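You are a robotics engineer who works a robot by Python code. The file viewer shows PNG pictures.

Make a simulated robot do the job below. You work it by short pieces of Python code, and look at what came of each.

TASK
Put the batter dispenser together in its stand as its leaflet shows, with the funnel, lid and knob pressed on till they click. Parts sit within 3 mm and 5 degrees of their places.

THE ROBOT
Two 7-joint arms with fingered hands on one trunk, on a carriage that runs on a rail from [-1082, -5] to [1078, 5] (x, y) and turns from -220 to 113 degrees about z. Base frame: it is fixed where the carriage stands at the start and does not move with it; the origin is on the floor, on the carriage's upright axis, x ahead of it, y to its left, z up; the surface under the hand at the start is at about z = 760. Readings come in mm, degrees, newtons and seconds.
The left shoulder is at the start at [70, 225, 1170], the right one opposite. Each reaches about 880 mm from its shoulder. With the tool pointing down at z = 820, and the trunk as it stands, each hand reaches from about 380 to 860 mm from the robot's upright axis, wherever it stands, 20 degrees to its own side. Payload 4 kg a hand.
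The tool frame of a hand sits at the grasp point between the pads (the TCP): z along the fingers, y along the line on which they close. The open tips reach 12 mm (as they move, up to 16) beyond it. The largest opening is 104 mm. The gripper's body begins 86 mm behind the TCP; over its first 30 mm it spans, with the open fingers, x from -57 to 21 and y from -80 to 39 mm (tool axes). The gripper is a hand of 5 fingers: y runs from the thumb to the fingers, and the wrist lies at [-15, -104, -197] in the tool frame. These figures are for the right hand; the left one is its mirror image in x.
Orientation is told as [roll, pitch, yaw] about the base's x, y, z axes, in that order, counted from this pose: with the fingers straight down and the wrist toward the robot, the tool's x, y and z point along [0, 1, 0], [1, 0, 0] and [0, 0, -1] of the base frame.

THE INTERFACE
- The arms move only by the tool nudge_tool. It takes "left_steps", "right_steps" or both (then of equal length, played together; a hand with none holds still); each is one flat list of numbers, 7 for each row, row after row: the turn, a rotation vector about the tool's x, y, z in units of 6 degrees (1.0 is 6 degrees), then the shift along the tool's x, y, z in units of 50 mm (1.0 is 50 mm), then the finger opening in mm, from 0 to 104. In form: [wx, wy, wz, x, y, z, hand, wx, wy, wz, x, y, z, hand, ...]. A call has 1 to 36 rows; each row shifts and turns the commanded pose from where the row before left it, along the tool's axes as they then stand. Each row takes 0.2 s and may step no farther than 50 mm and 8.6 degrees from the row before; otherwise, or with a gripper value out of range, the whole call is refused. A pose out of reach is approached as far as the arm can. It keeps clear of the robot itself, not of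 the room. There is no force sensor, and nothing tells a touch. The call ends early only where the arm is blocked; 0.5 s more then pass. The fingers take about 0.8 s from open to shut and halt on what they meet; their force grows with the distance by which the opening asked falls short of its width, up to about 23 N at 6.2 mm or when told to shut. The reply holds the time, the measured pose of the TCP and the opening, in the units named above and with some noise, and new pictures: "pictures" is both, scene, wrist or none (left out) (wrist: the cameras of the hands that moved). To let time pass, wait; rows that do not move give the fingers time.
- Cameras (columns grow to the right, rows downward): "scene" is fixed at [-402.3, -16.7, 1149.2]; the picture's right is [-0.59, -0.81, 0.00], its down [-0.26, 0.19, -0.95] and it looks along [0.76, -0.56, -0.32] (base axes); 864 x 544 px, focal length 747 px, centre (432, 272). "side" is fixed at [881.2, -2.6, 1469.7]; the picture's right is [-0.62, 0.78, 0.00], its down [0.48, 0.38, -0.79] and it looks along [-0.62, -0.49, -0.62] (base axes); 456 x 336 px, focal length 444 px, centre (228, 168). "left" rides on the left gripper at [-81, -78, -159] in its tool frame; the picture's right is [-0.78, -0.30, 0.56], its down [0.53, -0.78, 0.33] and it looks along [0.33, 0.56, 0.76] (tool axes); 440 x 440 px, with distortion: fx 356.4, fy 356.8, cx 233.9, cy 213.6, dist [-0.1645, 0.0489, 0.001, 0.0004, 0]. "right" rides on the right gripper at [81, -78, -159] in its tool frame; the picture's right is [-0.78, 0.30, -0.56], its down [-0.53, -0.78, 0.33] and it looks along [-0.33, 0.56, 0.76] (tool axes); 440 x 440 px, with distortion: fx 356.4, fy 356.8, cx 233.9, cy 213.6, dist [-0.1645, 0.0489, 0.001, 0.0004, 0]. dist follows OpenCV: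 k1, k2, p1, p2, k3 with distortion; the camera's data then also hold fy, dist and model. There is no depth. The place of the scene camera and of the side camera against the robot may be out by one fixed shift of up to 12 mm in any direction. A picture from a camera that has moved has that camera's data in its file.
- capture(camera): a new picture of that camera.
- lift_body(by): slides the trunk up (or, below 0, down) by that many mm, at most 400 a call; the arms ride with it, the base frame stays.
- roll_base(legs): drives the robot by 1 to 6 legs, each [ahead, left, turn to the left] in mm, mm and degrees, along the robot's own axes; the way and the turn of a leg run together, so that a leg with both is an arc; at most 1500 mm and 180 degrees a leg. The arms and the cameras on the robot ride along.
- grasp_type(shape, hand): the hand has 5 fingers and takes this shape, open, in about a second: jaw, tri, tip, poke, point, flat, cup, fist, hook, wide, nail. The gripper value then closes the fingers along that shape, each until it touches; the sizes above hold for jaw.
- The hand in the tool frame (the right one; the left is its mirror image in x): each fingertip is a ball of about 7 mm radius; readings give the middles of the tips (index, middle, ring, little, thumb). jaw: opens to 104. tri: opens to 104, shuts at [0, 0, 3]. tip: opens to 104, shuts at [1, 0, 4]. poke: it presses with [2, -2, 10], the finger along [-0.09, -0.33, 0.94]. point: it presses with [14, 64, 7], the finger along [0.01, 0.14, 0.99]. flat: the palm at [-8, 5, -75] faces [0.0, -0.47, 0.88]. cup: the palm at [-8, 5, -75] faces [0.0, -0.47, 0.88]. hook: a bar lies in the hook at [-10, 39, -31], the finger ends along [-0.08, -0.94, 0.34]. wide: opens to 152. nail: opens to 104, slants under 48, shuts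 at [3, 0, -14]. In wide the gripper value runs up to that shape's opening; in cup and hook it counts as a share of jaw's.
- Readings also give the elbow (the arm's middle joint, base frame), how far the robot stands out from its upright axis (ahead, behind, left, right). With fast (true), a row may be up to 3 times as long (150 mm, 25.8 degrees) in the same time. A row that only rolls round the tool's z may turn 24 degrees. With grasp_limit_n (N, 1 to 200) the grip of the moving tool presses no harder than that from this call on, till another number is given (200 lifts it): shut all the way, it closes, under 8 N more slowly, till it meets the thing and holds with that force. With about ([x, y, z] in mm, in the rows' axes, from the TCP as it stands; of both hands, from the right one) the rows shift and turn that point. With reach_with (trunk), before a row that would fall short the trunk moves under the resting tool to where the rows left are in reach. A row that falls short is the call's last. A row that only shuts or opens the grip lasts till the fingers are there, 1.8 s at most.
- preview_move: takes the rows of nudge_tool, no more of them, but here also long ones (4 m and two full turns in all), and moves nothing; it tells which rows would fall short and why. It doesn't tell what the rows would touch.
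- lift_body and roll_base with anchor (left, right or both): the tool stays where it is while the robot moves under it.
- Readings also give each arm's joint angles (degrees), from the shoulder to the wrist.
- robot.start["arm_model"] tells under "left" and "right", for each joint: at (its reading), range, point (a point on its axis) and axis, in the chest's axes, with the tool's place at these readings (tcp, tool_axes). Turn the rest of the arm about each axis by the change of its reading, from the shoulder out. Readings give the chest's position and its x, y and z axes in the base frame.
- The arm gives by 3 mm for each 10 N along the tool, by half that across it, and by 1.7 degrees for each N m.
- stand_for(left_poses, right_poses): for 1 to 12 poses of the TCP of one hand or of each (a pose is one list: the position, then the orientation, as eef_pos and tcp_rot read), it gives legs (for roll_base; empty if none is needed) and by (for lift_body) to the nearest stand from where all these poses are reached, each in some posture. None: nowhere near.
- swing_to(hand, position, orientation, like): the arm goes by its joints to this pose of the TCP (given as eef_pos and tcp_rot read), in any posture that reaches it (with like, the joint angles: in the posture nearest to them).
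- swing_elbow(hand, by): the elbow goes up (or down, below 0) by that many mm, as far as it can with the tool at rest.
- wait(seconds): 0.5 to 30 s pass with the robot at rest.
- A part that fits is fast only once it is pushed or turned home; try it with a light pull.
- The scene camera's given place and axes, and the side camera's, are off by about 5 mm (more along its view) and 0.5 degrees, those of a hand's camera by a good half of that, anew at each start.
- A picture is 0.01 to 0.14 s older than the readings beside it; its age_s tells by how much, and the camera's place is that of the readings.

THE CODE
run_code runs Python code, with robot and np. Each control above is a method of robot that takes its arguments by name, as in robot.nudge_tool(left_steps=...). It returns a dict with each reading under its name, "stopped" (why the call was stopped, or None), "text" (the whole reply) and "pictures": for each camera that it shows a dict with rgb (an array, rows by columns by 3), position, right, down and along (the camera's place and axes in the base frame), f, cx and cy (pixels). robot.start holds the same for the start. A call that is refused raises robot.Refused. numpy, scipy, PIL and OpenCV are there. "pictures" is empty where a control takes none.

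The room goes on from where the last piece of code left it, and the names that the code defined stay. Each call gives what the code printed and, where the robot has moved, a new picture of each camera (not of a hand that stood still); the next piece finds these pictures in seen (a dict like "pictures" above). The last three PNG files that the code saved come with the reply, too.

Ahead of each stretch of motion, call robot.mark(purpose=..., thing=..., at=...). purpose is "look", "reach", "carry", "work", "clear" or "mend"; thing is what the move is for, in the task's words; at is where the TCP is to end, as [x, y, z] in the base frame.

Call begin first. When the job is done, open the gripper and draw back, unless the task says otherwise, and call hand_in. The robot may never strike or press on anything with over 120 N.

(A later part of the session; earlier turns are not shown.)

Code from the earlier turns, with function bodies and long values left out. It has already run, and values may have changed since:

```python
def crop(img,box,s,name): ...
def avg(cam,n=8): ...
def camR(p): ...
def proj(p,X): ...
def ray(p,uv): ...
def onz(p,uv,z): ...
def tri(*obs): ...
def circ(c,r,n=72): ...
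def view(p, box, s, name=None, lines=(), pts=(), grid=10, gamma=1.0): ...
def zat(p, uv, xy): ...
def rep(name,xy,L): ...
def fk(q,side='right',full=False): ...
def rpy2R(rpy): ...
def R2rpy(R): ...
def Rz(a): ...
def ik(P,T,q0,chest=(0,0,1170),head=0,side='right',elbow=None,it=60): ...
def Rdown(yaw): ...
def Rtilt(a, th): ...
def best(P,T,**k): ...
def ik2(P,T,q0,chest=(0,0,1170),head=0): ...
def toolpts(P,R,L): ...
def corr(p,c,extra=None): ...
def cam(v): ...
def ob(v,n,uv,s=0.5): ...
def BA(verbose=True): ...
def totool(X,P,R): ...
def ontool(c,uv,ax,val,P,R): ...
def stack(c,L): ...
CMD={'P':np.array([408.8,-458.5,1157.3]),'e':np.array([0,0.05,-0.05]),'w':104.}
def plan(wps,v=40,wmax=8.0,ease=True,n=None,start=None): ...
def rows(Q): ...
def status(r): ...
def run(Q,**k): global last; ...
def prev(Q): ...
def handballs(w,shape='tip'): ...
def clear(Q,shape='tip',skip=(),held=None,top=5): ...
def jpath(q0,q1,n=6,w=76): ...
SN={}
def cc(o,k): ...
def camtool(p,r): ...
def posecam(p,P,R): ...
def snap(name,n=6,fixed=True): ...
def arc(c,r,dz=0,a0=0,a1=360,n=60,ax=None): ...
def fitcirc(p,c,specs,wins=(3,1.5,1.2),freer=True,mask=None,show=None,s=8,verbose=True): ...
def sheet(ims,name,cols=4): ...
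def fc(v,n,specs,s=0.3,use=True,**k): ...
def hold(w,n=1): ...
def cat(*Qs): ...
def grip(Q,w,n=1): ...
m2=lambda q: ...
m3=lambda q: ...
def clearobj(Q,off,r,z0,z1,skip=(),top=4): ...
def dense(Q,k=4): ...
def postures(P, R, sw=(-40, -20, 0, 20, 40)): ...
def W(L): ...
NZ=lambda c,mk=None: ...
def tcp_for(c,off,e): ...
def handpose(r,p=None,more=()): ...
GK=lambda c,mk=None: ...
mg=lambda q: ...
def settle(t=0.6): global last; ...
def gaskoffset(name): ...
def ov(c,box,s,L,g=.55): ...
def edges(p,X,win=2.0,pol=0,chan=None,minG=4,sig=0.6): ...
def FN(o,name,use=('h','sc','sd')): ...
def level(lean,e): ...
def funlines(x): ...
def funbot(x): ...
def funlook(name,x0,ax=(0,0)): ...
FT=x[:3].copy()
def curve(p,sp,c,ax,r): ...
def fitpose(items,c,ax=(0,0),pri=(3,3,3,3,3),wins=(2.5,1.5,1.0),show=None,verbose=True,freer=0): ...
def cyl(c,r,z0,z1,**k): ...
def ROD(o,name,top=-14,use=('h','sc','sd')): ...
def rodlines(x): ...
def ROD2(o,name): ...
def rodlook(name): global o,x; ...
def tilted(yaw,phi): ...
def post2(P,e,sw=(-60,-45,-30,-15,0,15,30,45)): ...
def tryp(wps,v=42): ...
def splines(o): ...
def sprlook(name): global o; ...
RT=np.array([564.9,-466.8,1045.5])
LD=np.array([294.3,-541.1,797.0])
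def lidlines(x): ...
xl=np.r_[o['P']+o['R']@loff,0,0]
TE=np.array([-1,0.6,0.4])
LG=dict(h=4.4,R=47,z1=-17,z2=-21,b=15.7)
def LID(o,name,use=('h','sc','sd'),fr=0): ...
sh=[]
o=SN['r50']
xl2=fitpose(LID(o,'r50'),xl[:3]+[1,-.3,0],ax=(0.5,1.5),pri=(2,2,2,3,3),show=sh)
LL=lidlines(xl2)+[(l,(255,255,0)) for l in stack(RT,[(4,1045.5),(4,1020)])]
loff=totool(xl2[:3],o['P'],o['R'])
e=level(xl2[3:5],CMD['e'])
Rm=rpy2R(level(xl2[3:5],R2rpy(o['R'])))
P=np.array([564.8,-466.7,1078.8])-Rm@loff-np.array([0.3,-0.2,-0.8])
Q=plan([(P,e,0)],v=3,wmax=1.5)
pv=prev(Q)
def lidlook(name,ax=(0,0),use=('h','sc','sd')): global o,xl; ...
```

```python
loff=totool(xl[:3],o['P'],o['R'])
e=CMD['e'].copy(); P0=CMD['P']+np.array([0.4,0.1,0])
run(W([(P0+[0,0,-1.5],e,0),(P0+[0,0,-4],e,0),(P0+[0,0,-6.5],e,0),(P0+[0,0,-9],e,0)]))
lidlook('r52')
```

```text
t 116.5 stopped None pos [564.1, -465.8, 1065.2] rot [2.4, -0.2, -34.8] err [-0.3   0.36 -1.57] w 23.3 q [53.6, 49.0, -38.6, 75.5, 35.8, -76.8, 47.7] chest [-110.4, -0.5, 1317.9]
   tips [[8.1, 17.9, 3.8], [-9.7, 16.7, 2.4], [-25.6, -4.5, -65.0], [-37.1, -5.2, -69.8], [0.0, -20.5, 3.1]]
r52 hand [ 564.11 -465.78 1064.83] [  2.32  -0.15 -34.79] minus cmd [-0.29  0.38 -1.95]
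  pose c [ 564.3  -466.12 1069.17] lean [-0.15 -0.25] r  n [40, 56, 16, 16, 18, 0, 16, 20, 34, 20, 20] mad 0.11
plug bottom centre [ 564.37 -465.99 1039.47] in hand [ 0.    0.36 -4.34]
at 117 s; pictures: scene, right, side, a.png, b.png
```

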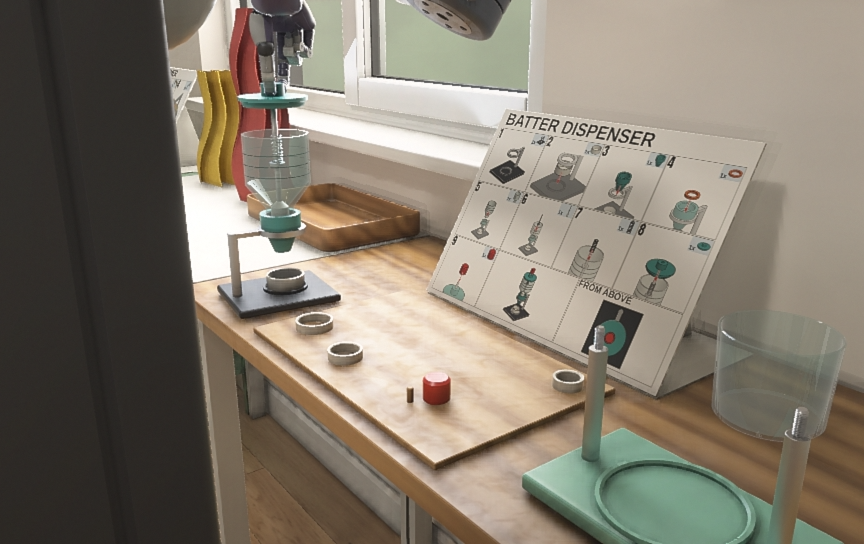

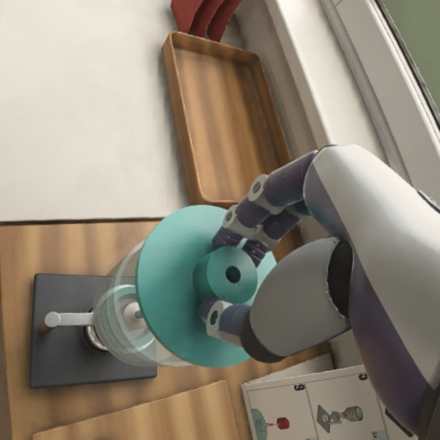

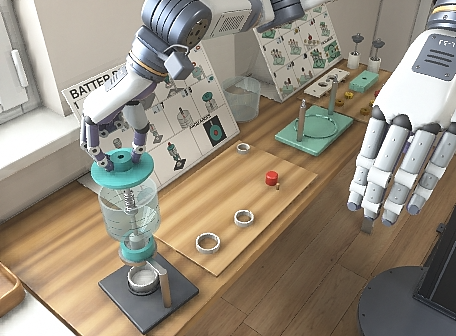

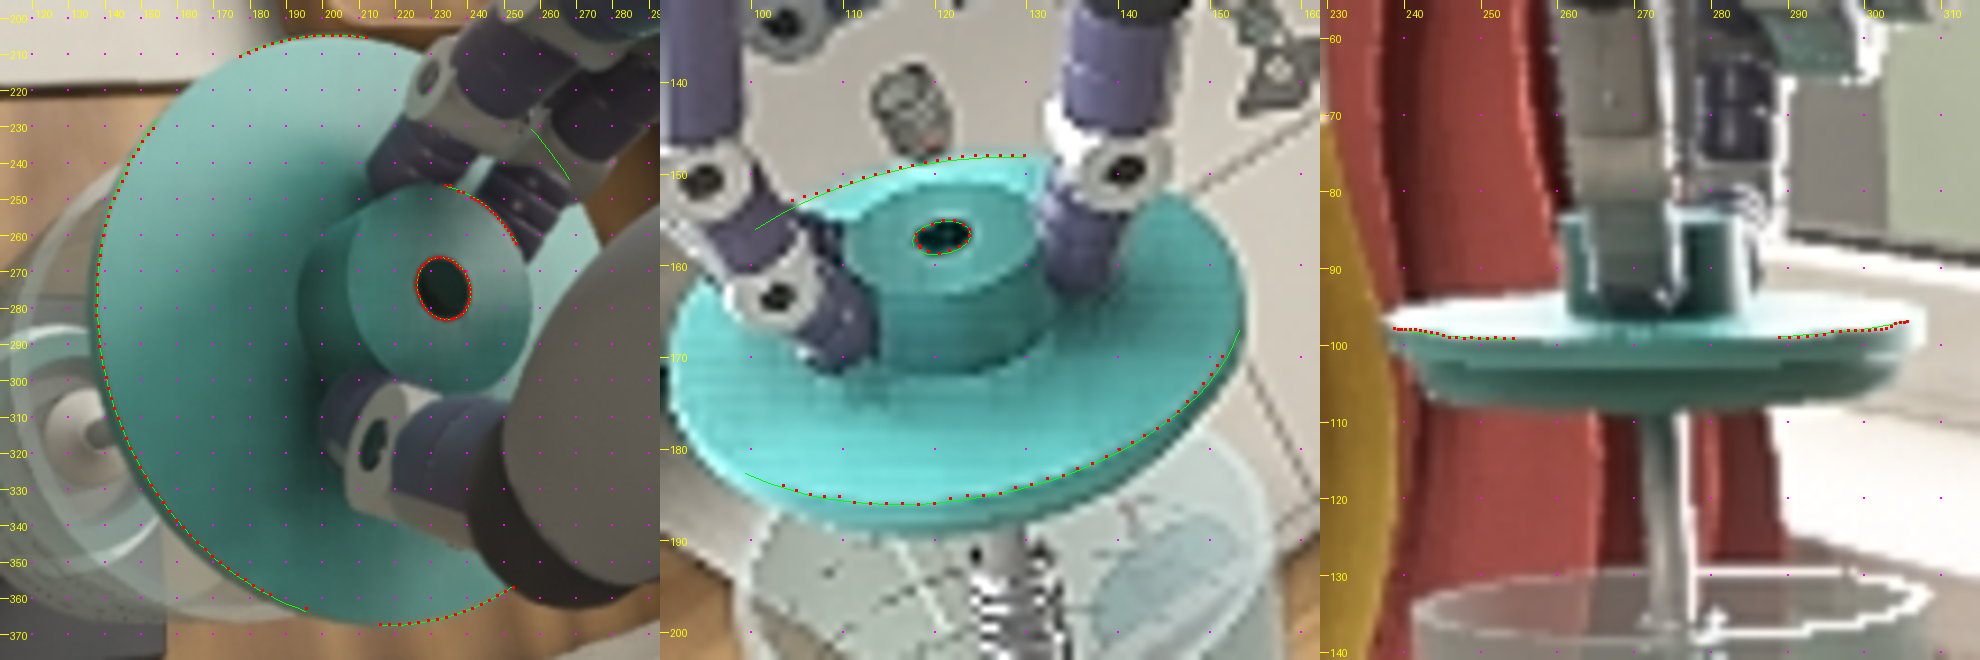

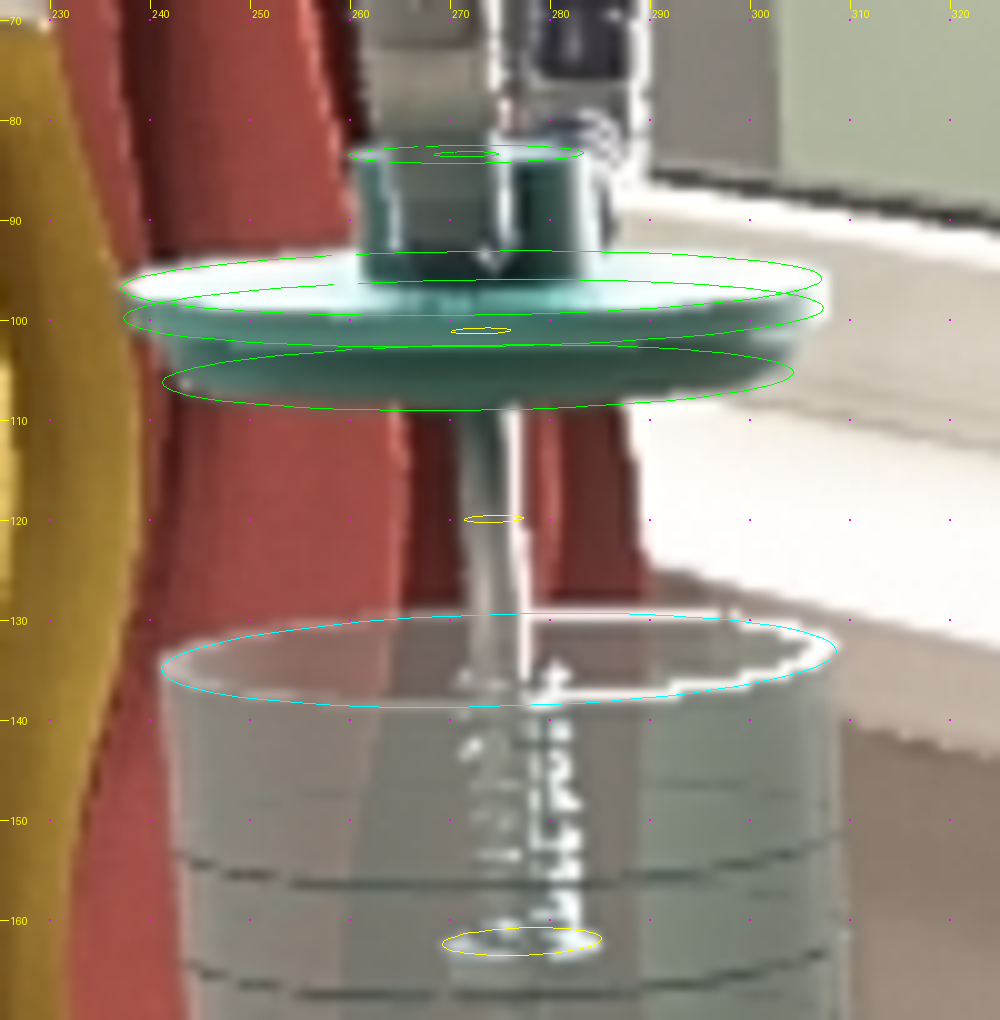

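```python
e=CMD['e'].copy(); P0=CMD['P']+np.array([0.4,-0.5,0])
run(W([(P0+[0,0,-1.5],e,0),(P0+[0,0,-4],e,0),(P0+[0,0,-7],e,0),(P0+[0,0,-10],e,0)]))
lidlook('r53')
```

```text
t 117.8 stopped None pos [564.5, -466.3, 1056.2] rot [2.4, -0.2, -34.8] err [-0.3   0.36 -0.57] w 23.3 q [52.9, 48.8, -38.6, 74.8, 35.4, -75.6, 47.8] chest [-110.4, -0.5, 1317.9]
   tips [[8.1, 17.9, 3.8], [-9.7, 16.7, 2.4], [-25.6, -4.5, -65.0], [-37.1, -5.2, -69.8], [0.0, -20.5, 3.1]]
r53 hand [ 564.86 -466.92 1056.17] [  2.34  -0.22 -34.85] minus cmd [ 0.06 -0.26 -0.6 ]
  pose c [ 565.11 -467.44 1060.07] lean [-0.28 -0.1 ] r  n [40, 57, 16, 16, 19, 0, 16, 21, 36, 20, 20] mad 0.10
plug bottom centre [ 565.26 -467.39 1030.37] in hand [-0.12  0.52 -3.9 ]
at 118 s; pictures: scene, right, side, a.png, b.png
```

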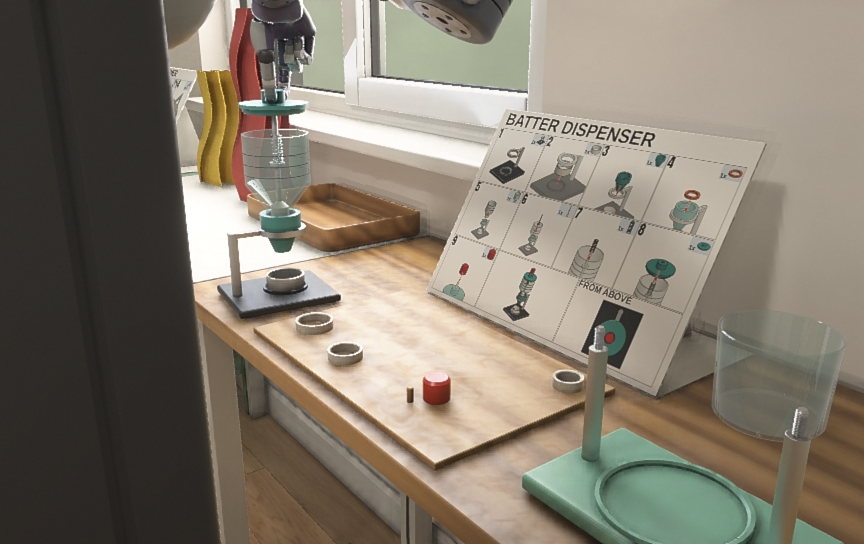

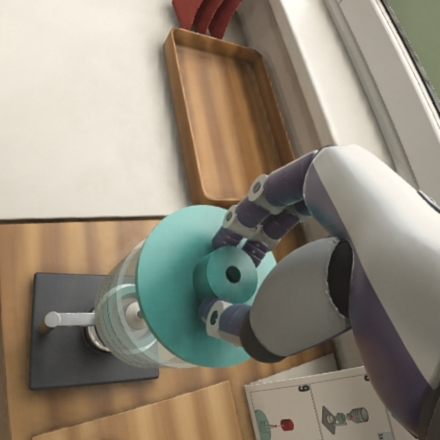

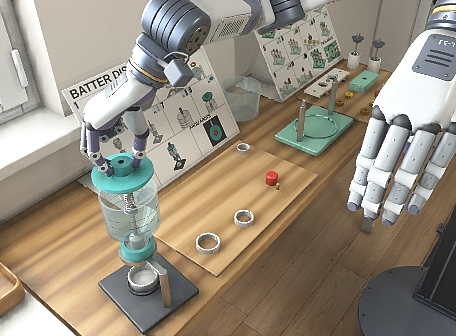

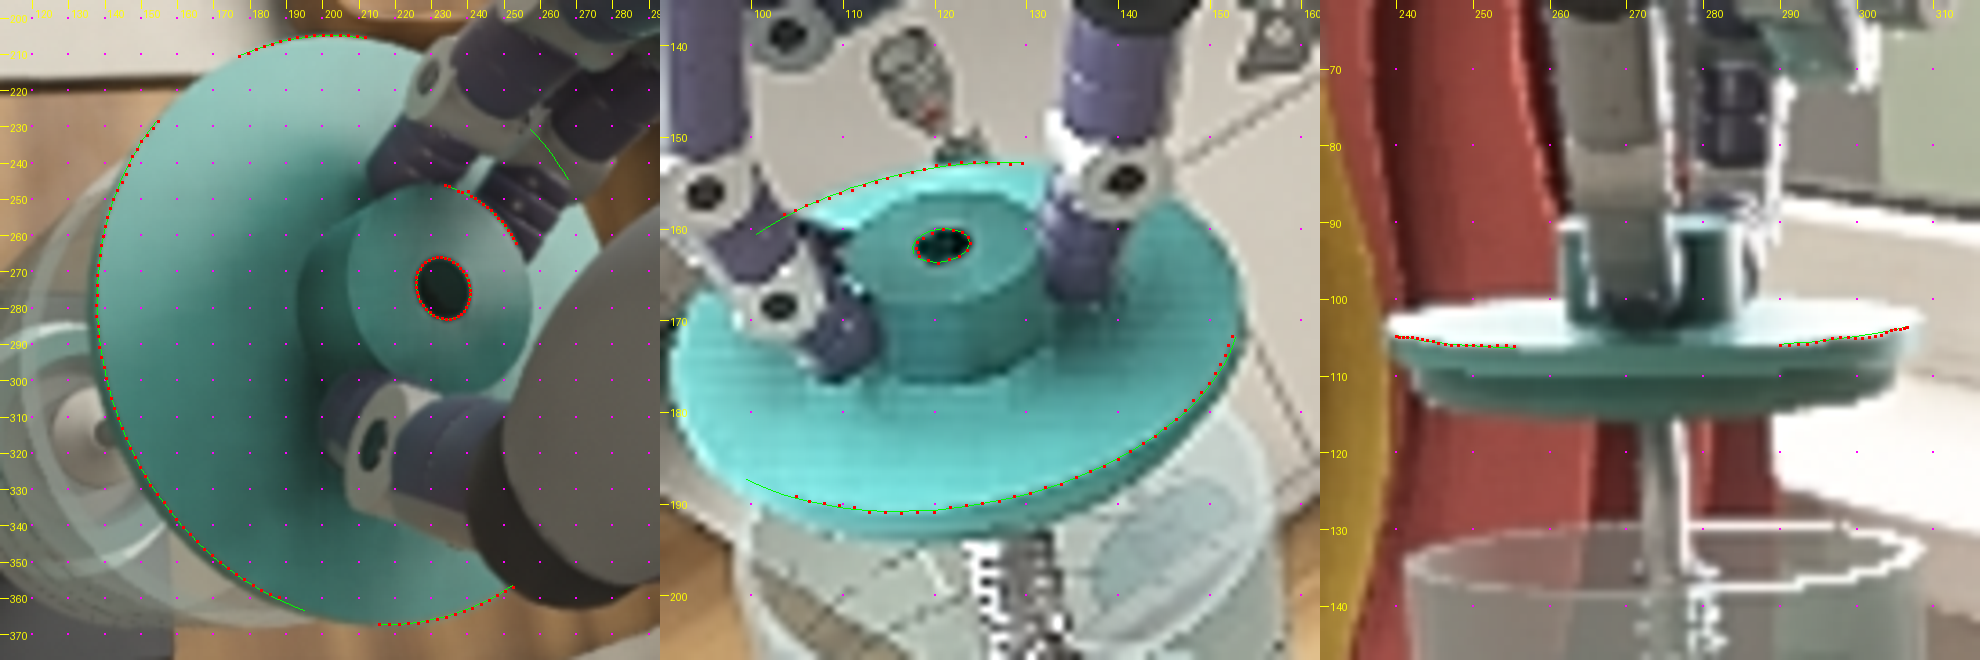

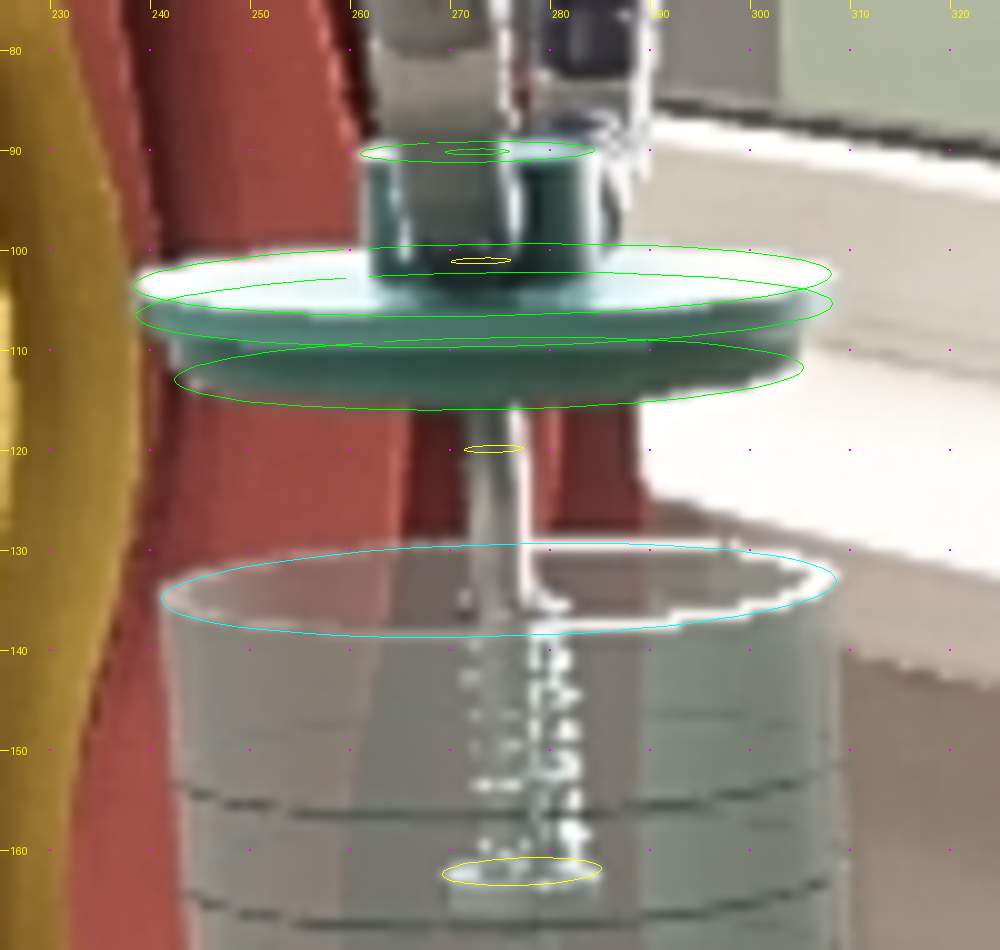

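```python
e=CMD['e'].copy(); P0=CMD['P']+np.array([-0.4,0.5,0])
run(W([(P0+[0,0,-3],e,0),(P0+[0,0,-9],e,0),(P0+[0,0,-16],e,0),(P0+[0,0,-23],e,0),(P0+[0,0,-27],e,0)]))
_LID=LID
def LID(o,name,use=('h','sc','sd'),fr=0):
    L=_LID(o,name,use,fr); L=[l for l in L if l[1]['r']!=4.65]
    c=cam(name); L+=[(c,dict(r=16,dz=0,a=(50,150),n=24,minG=1.5,pol=-1,ws=.7)),(c,dict(r=16,dz=-17,a=(55,125),n=24,minG=1.5,pol=1,ws=.7))]
    return L
lidlook('r54')
```

```text
t 119.2 stopped None pos [565.0, -467.8, 1028.7] rot [2.3, 0.0, -34.8] err [ 0.6  -1.64 -1.07] w 23.3 q [50.5, 48.0, -38.9, 73.6, 34.2, -72.7, 48.6] chest [-110.3, -0.5, 1317.9]
   tips [[8.1, 17.9, 3.8], [-9.4, 17.6, 3.7], [-25.6, -4.5, -65.0], [-37.1, -5.2, -69.8], [-0.7, -19.0, 2.3]]
r54 hand [ 565.18 -466.73 1028.46] [  2.24  -0.07 -34.8 ] minus cmd [ 0.78 -0.58 -1.31]
  pose c [ 565.28 -467.38 1032.55] lean [-0.11 -1.46] r  n [56, 16, 16, 19, 0, 21, 33, 20, 20, 21, 17] mad 0.10
plug bottom centre [ 565.34 -466.62 1002.85] in hand [-0.31  0.46 -4.1 ]
at 119 s; pictures: scene, right, side, a.png, b.png
```

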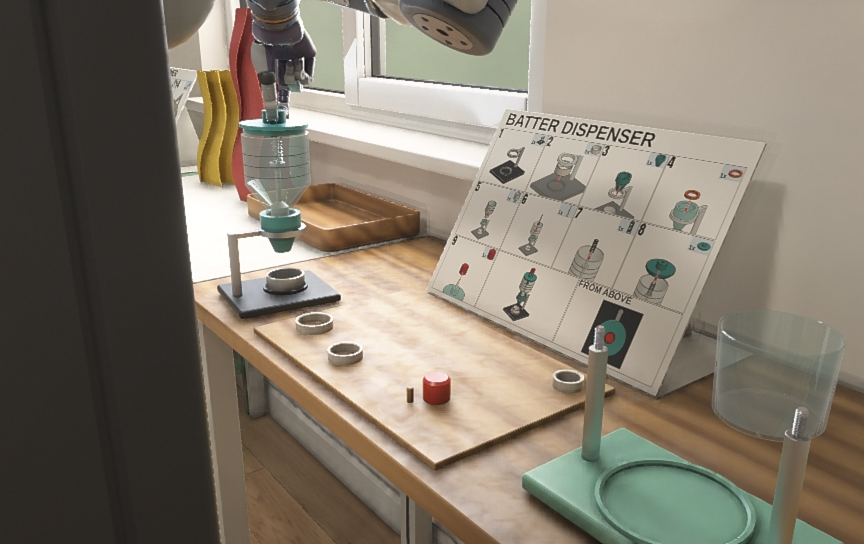

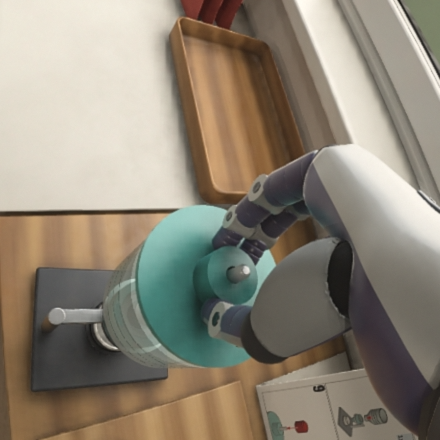

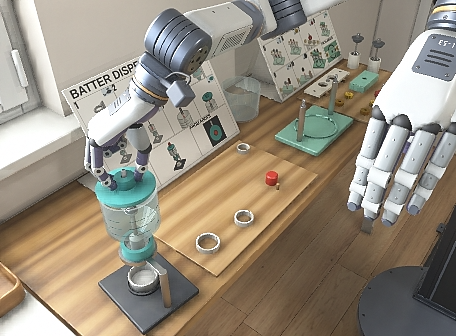

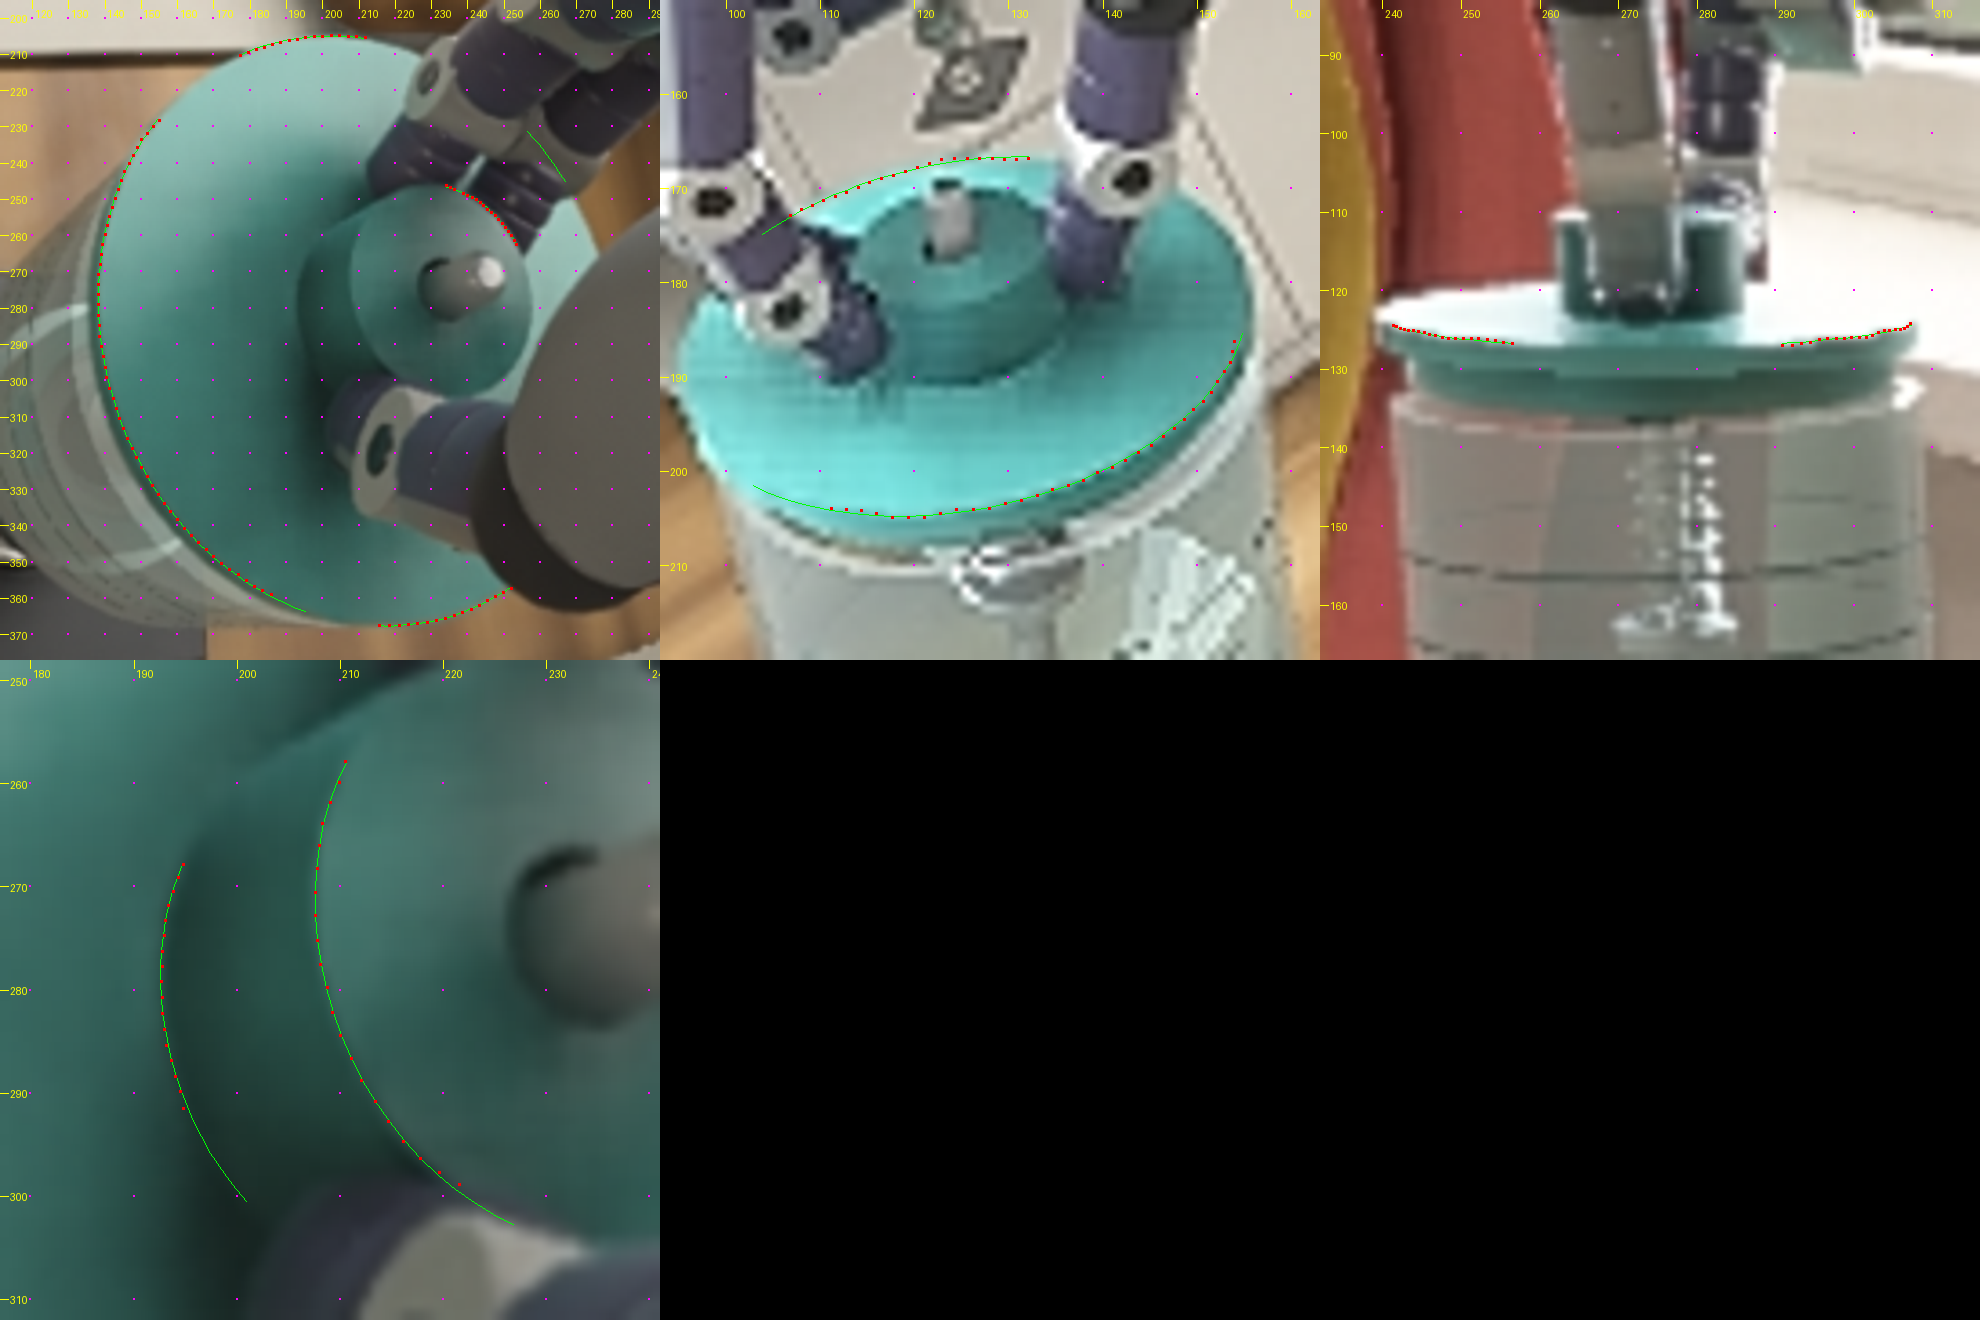

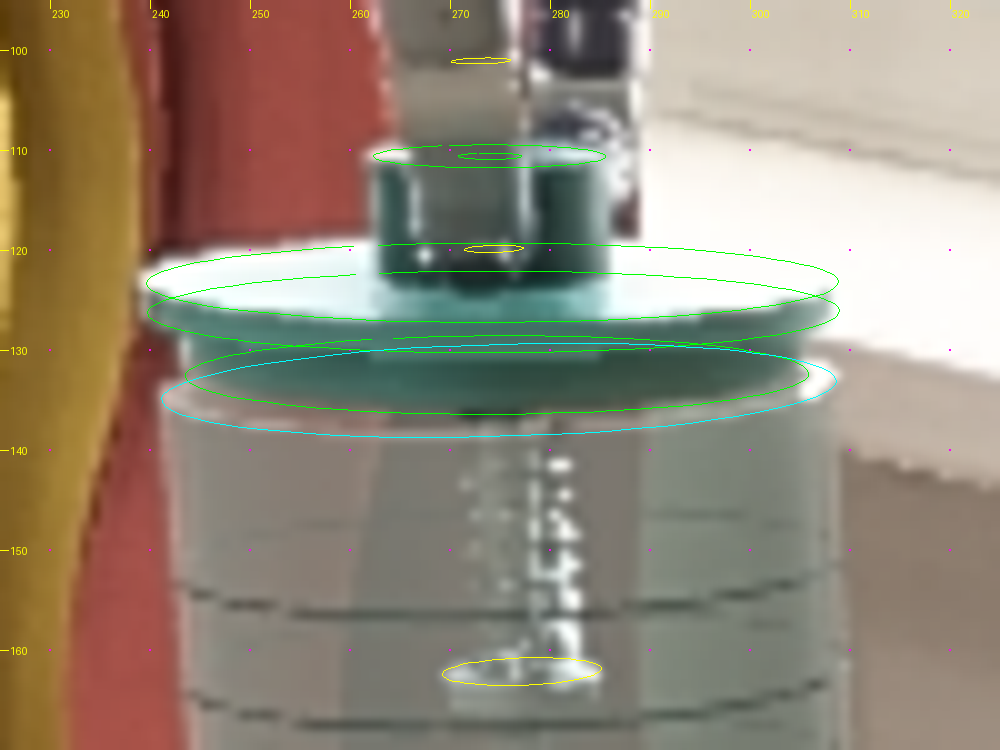

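```python
e=level((-0.1,-1.3),CMD['e']); P0=CMD['P']+np.array([-0.6,0.6,0]); print(e,P0)
robot.mark(purpose='work',thing='lid',at=[float(P0[0]),float(P0[1]),1017.8])
run(W([(P0+[0,0,-0.7],e,0),(P0+[0,0,-2.5],e,0),(P0+[0,0,-5],e,0),(P0+[0,0,-8],e,0),(P0+[0,0,-11],e,0)]))
def LID(o,name,use=('h','sc','sd'),fr=0):
    L=_LID(o,name,use,fr); c=L[0][0]; L=[l for l in L if l[1]['r']!=4.65]
    L+=[(c,dict(r=16,dz=0,a=(50,150),n=24,minG=1.5,pol=-1,ws=.7)),(c,dict(r=16,dz=-17,a=(55,125),n=24,minG=1.5,pol=1,ws=.7))]
    return L
lidlook('r55')
```

```text
[  1.22  -0.93 -34.99] [ 563.8  -465.56 1029.77]
t 120.7 stopped None pos [564.6, -467.1, 1019.5] rot [1.2, -0.8, -34.8] err [ 0.8  -1.54  0.73] w 23.7 q [49.7, 47.7, -39.4, 73.5, 32.7, -71.9, 49.2] chest [-112.5, 0.5, 1318.5]
   tips [[8.1, 17.9, 3.8], [-9.3, 17.9, 3.6], [-25.6, -4.5, -65.0], [-37.1, -5.2, -69.8], [-0.2, -19.8, 2.5]]
r55 hand [ 564.63 -466.63 1019.56] [  1.22  -0.78 -34.8 ] minus cmd [ 0.84 -1.08  0.78]
  pose c [ 564.92 -466.55 1024.13] lean [-0.02  0.06] r  n [58, 16, 15, 18, 0, 21, 33, 20, 20, 20, 18] mad 0.10
plug bottom centre [ 564.93 -466.58  994.43] in hand [ 0.34  0.25 -4.56]
at 121 s; pictures: scene, right, side, a.png, b.png
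```

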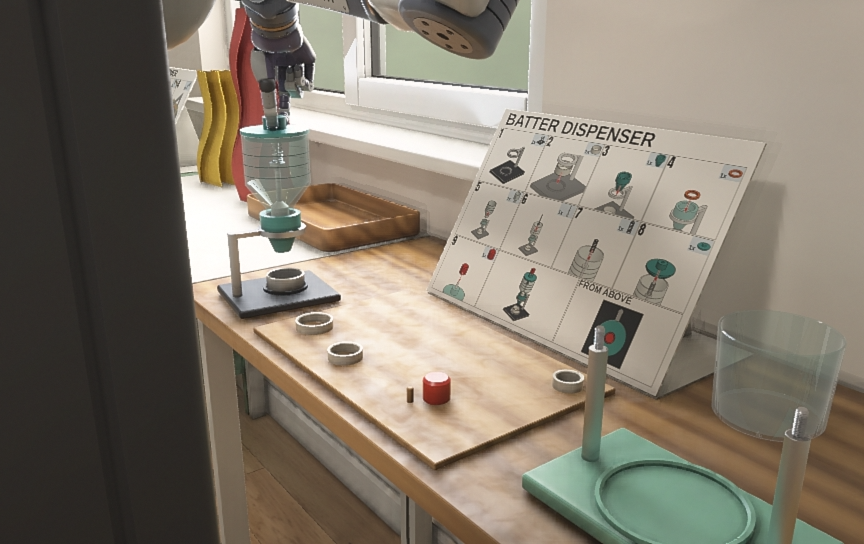

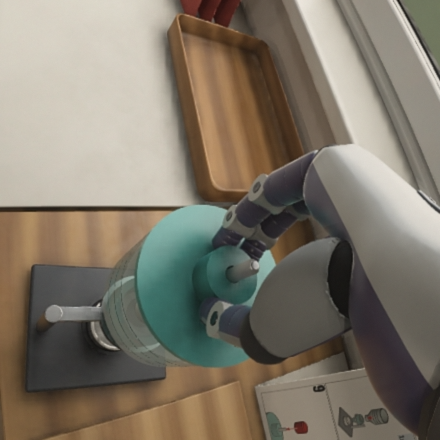

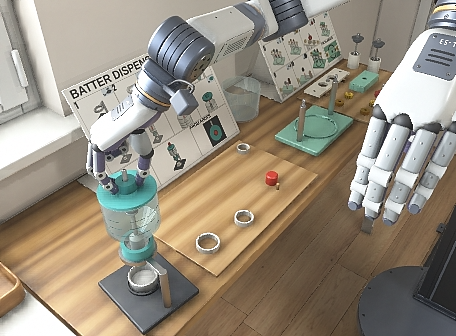

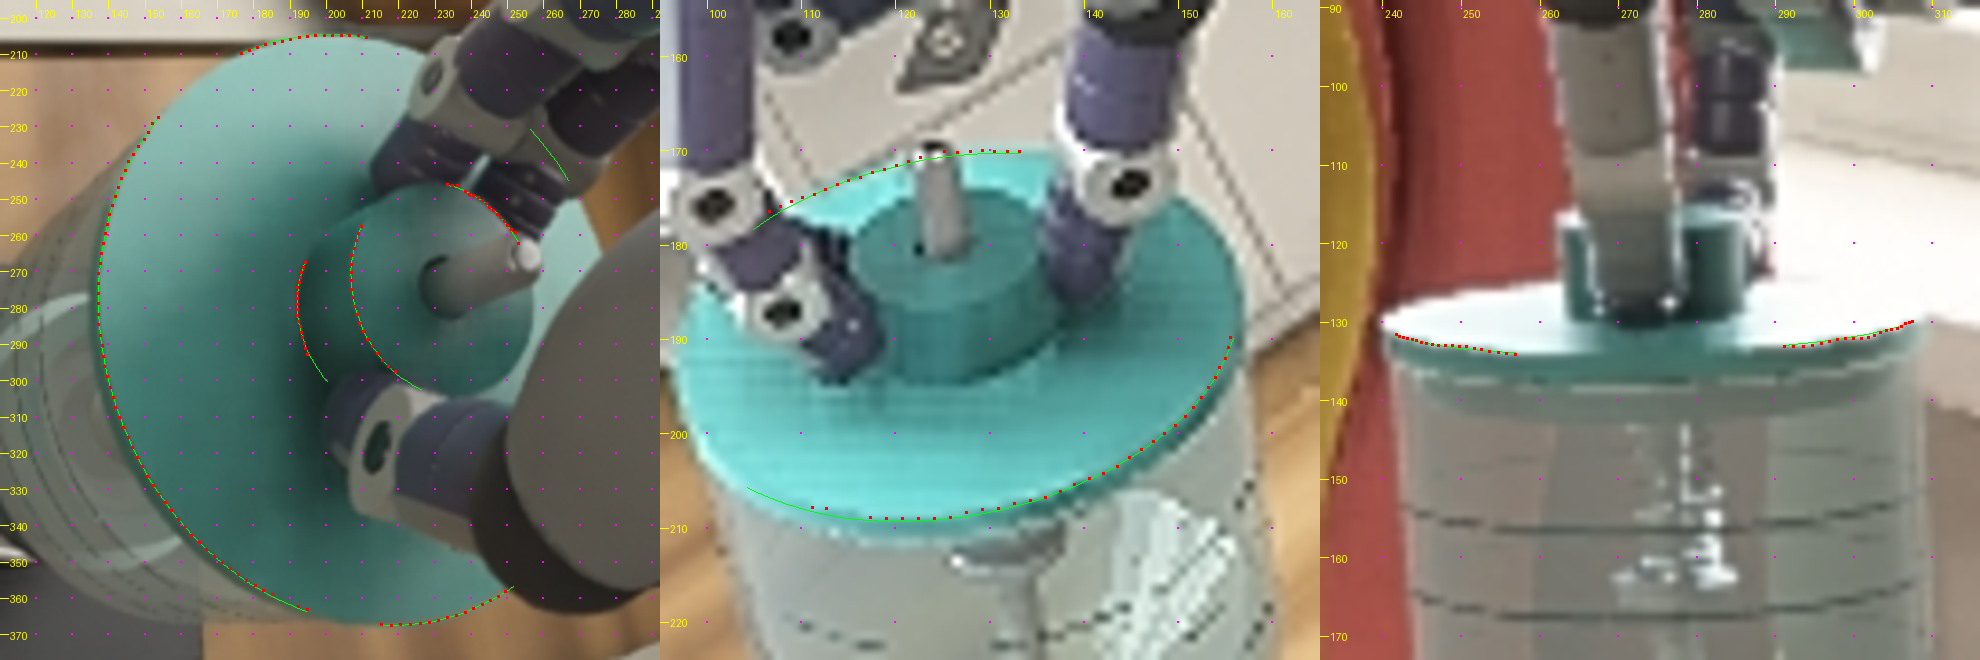

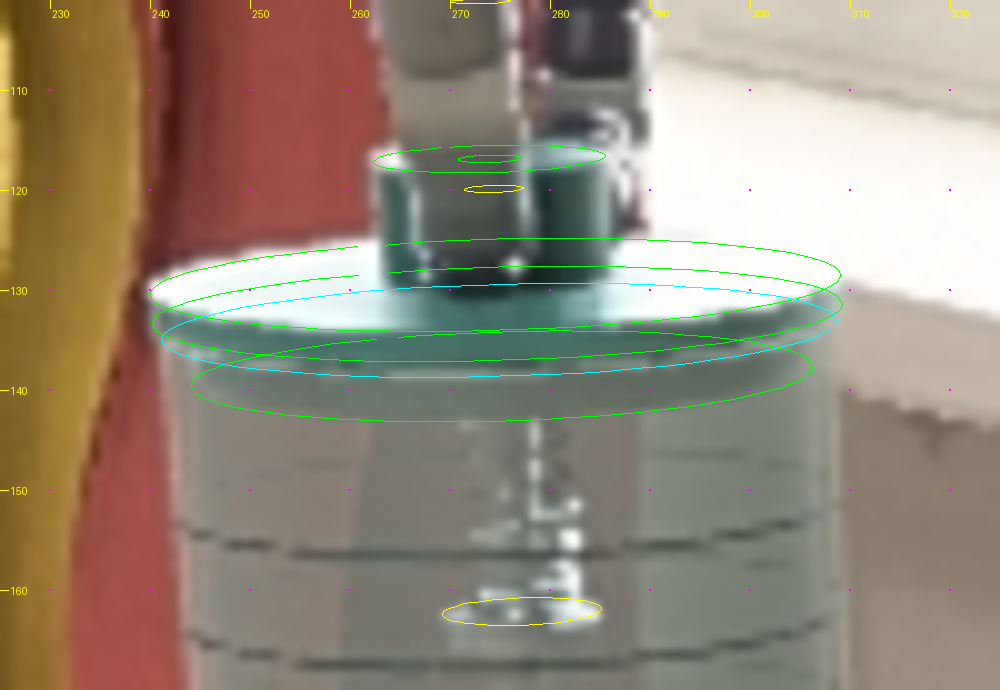

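```python
e=CMD['e'].copy(); P0=CMD['P']+np.array([0.1,-0.2,0])
run(W([(P0+[0,0,-2],e,0),(P0+[0,0,-4],e,0),(P0+[0,0,-6],e,0),(P0+[0,0,-7.5],e,0)]))
lidlook('r56')
```

```text
t 121.6 stopped None pos [564.7, -467.0, 1019.1] rot [1.5, -1.2, -34.8] err [ 0.8  -1.24  7.83] w 24.0 q [49.6, 47.6, -39.3, 73.3, 32.6, -71.4, 49.2] chest [-113.0, 0.6, 1318.3]
   tips [[8.1, 17.9, 3.8], [-9.3, 17.9, 3.6], [-25.6, -4.5, -65.0], [-37.1, -5.2, -69.8], [-0.2, -19.8, 2.5]]
r56 hand [ 565.08 -466.66 1019.03] [  1.5   -1.09 -34.77] minus cmd [ 1.19 -0.9   7.75]
  pose c [ 565.28 -466.43 1023.92] lean [-0.25  0.18] r  n [56, 16, 15, 17, 0, 19, 32, 20, 20, 20, 18] mad 0.11
plug bottom centre [ 565.41 -466.52  994.22] in hand [ 0.43  0.12 -4.88]
at 122 s; pictures: scene, side, a.png, b.png
```

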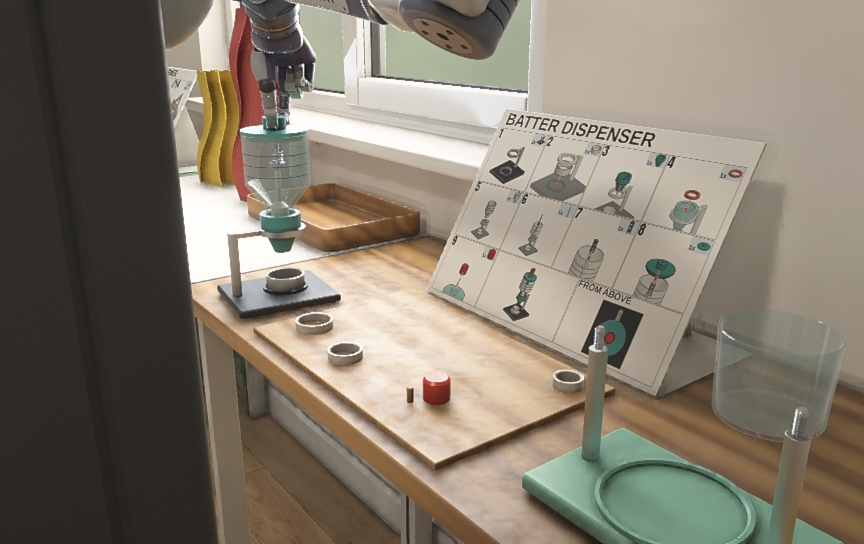

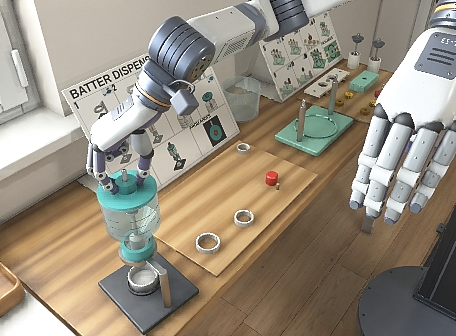

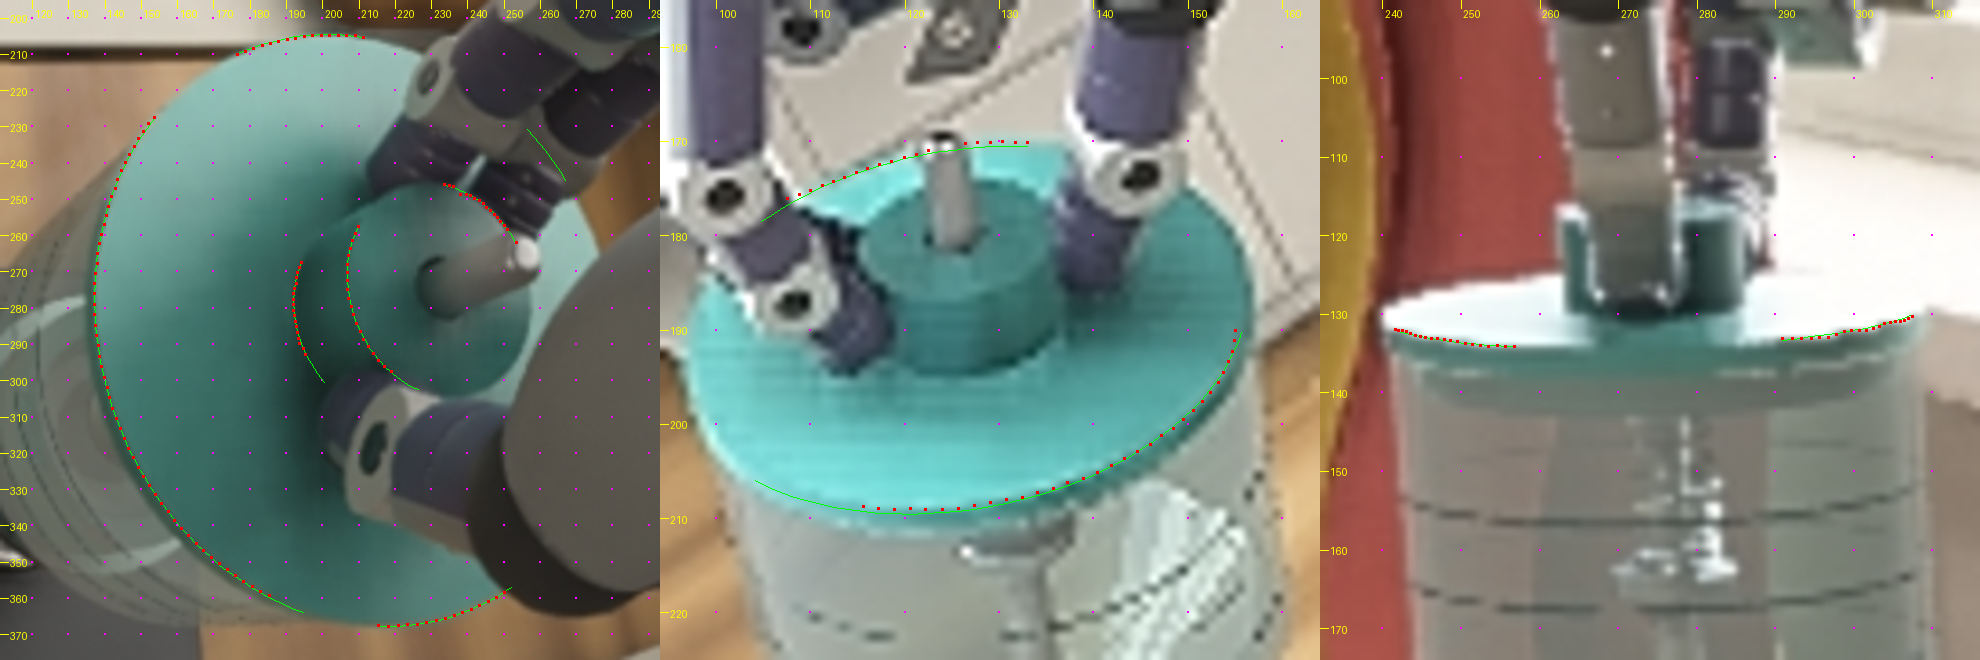

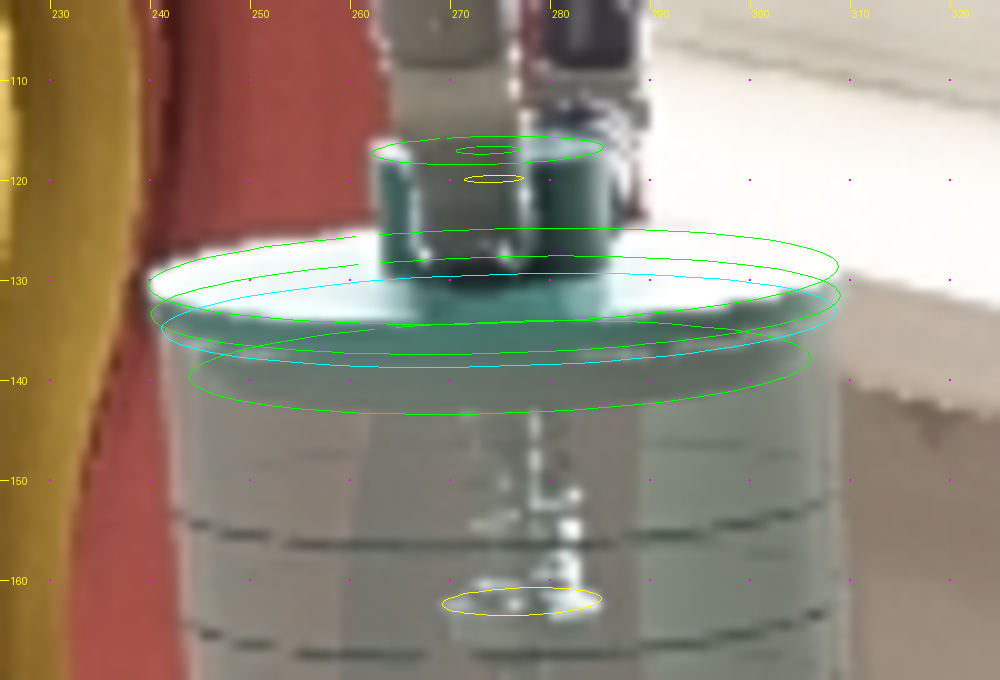

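```python
p56=avg('scene',10); s56=avg('side',10)
ims=[view(SN['r54']['scene'],(236,115,314,148),12,None,gamma=0.8),view(SN['r55']['scene'],(236,115,314,148),12,None,gamma=0.8),view(p56,(236,115,314,148),12,None,gamma=0.8),view(SN['r46']['scene'],(236,115,314,148),12,None,gamma=0.8)]
sheet(ims,'a.png',2)
for nm,p in [('r46',SN['r46']['scene']),('r53',SN['r53']['scene']),('r54',SN['r54']['scene']),('r55',SN['r55']['scene']),('r56',p56)]:
    a=p['rgb'][:,252:258].astype(float).mean(1)
    print(nm); print(np.c_[np.arange(440)[:0]] if False else '', ' '.join('%d:%d/%d'%(v,a[v,0],a[v,1]) for v in (range(104,117) if nm=='r53' else range(125,145))))
```

```text
r46
 125:155/76 126:156/77 127:156/77 128:155/78 129:152/86 130:173/122 131:147/108 132:139/104 133:140/106 134:140/106 135:138/105 136:138/110 137:158/137 138:141/127 139:135/123 140:135/124 141:135/124 142:135/125 143:135/124 144:134/125
r53
 104:237/250 105:236/252 106:126/153 107:81/119 108:84/127 109:88/128 110:53/86 111:54/82 112:60/87 113:76/96 114:95/93 115:126/88 116:145/79
r54
 125:236/251 126:156/181 127:82/119 128:77/120 129:80/122 130:60/99 131:62/99 132:66/100 133:76/106 134:90/105 135:119/111 136:134/114 137:158/138 138:141/127 139:135/124 140:135/124 141:135/124 142:135/125 143:135/125 144:135/125
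r55
 125:167/133 126:252/242 127:247/251 128:239/248 129:238/248 130:237/247 131:237/248 132:238/253 133:194/217 134:92/125 135:73/112 136:84/117 137:107/128 138:106/118 139:104/114 140:107/116 141:111/116 142:127/125 143:134/126 144:135/125
r56
 125:161/124 126:253/242 127:249/252 128:240/248 129:238/247 130:237/246 131:236/246 132:240/252 133:228/247 134:107/138 135:78/117 136:87/125 137:102/130 138:101/118 139:104/117 140:107/119 141:111/118 142:121/122 143:132/127 144:134/125
at 122 s; pictures: a.png
```

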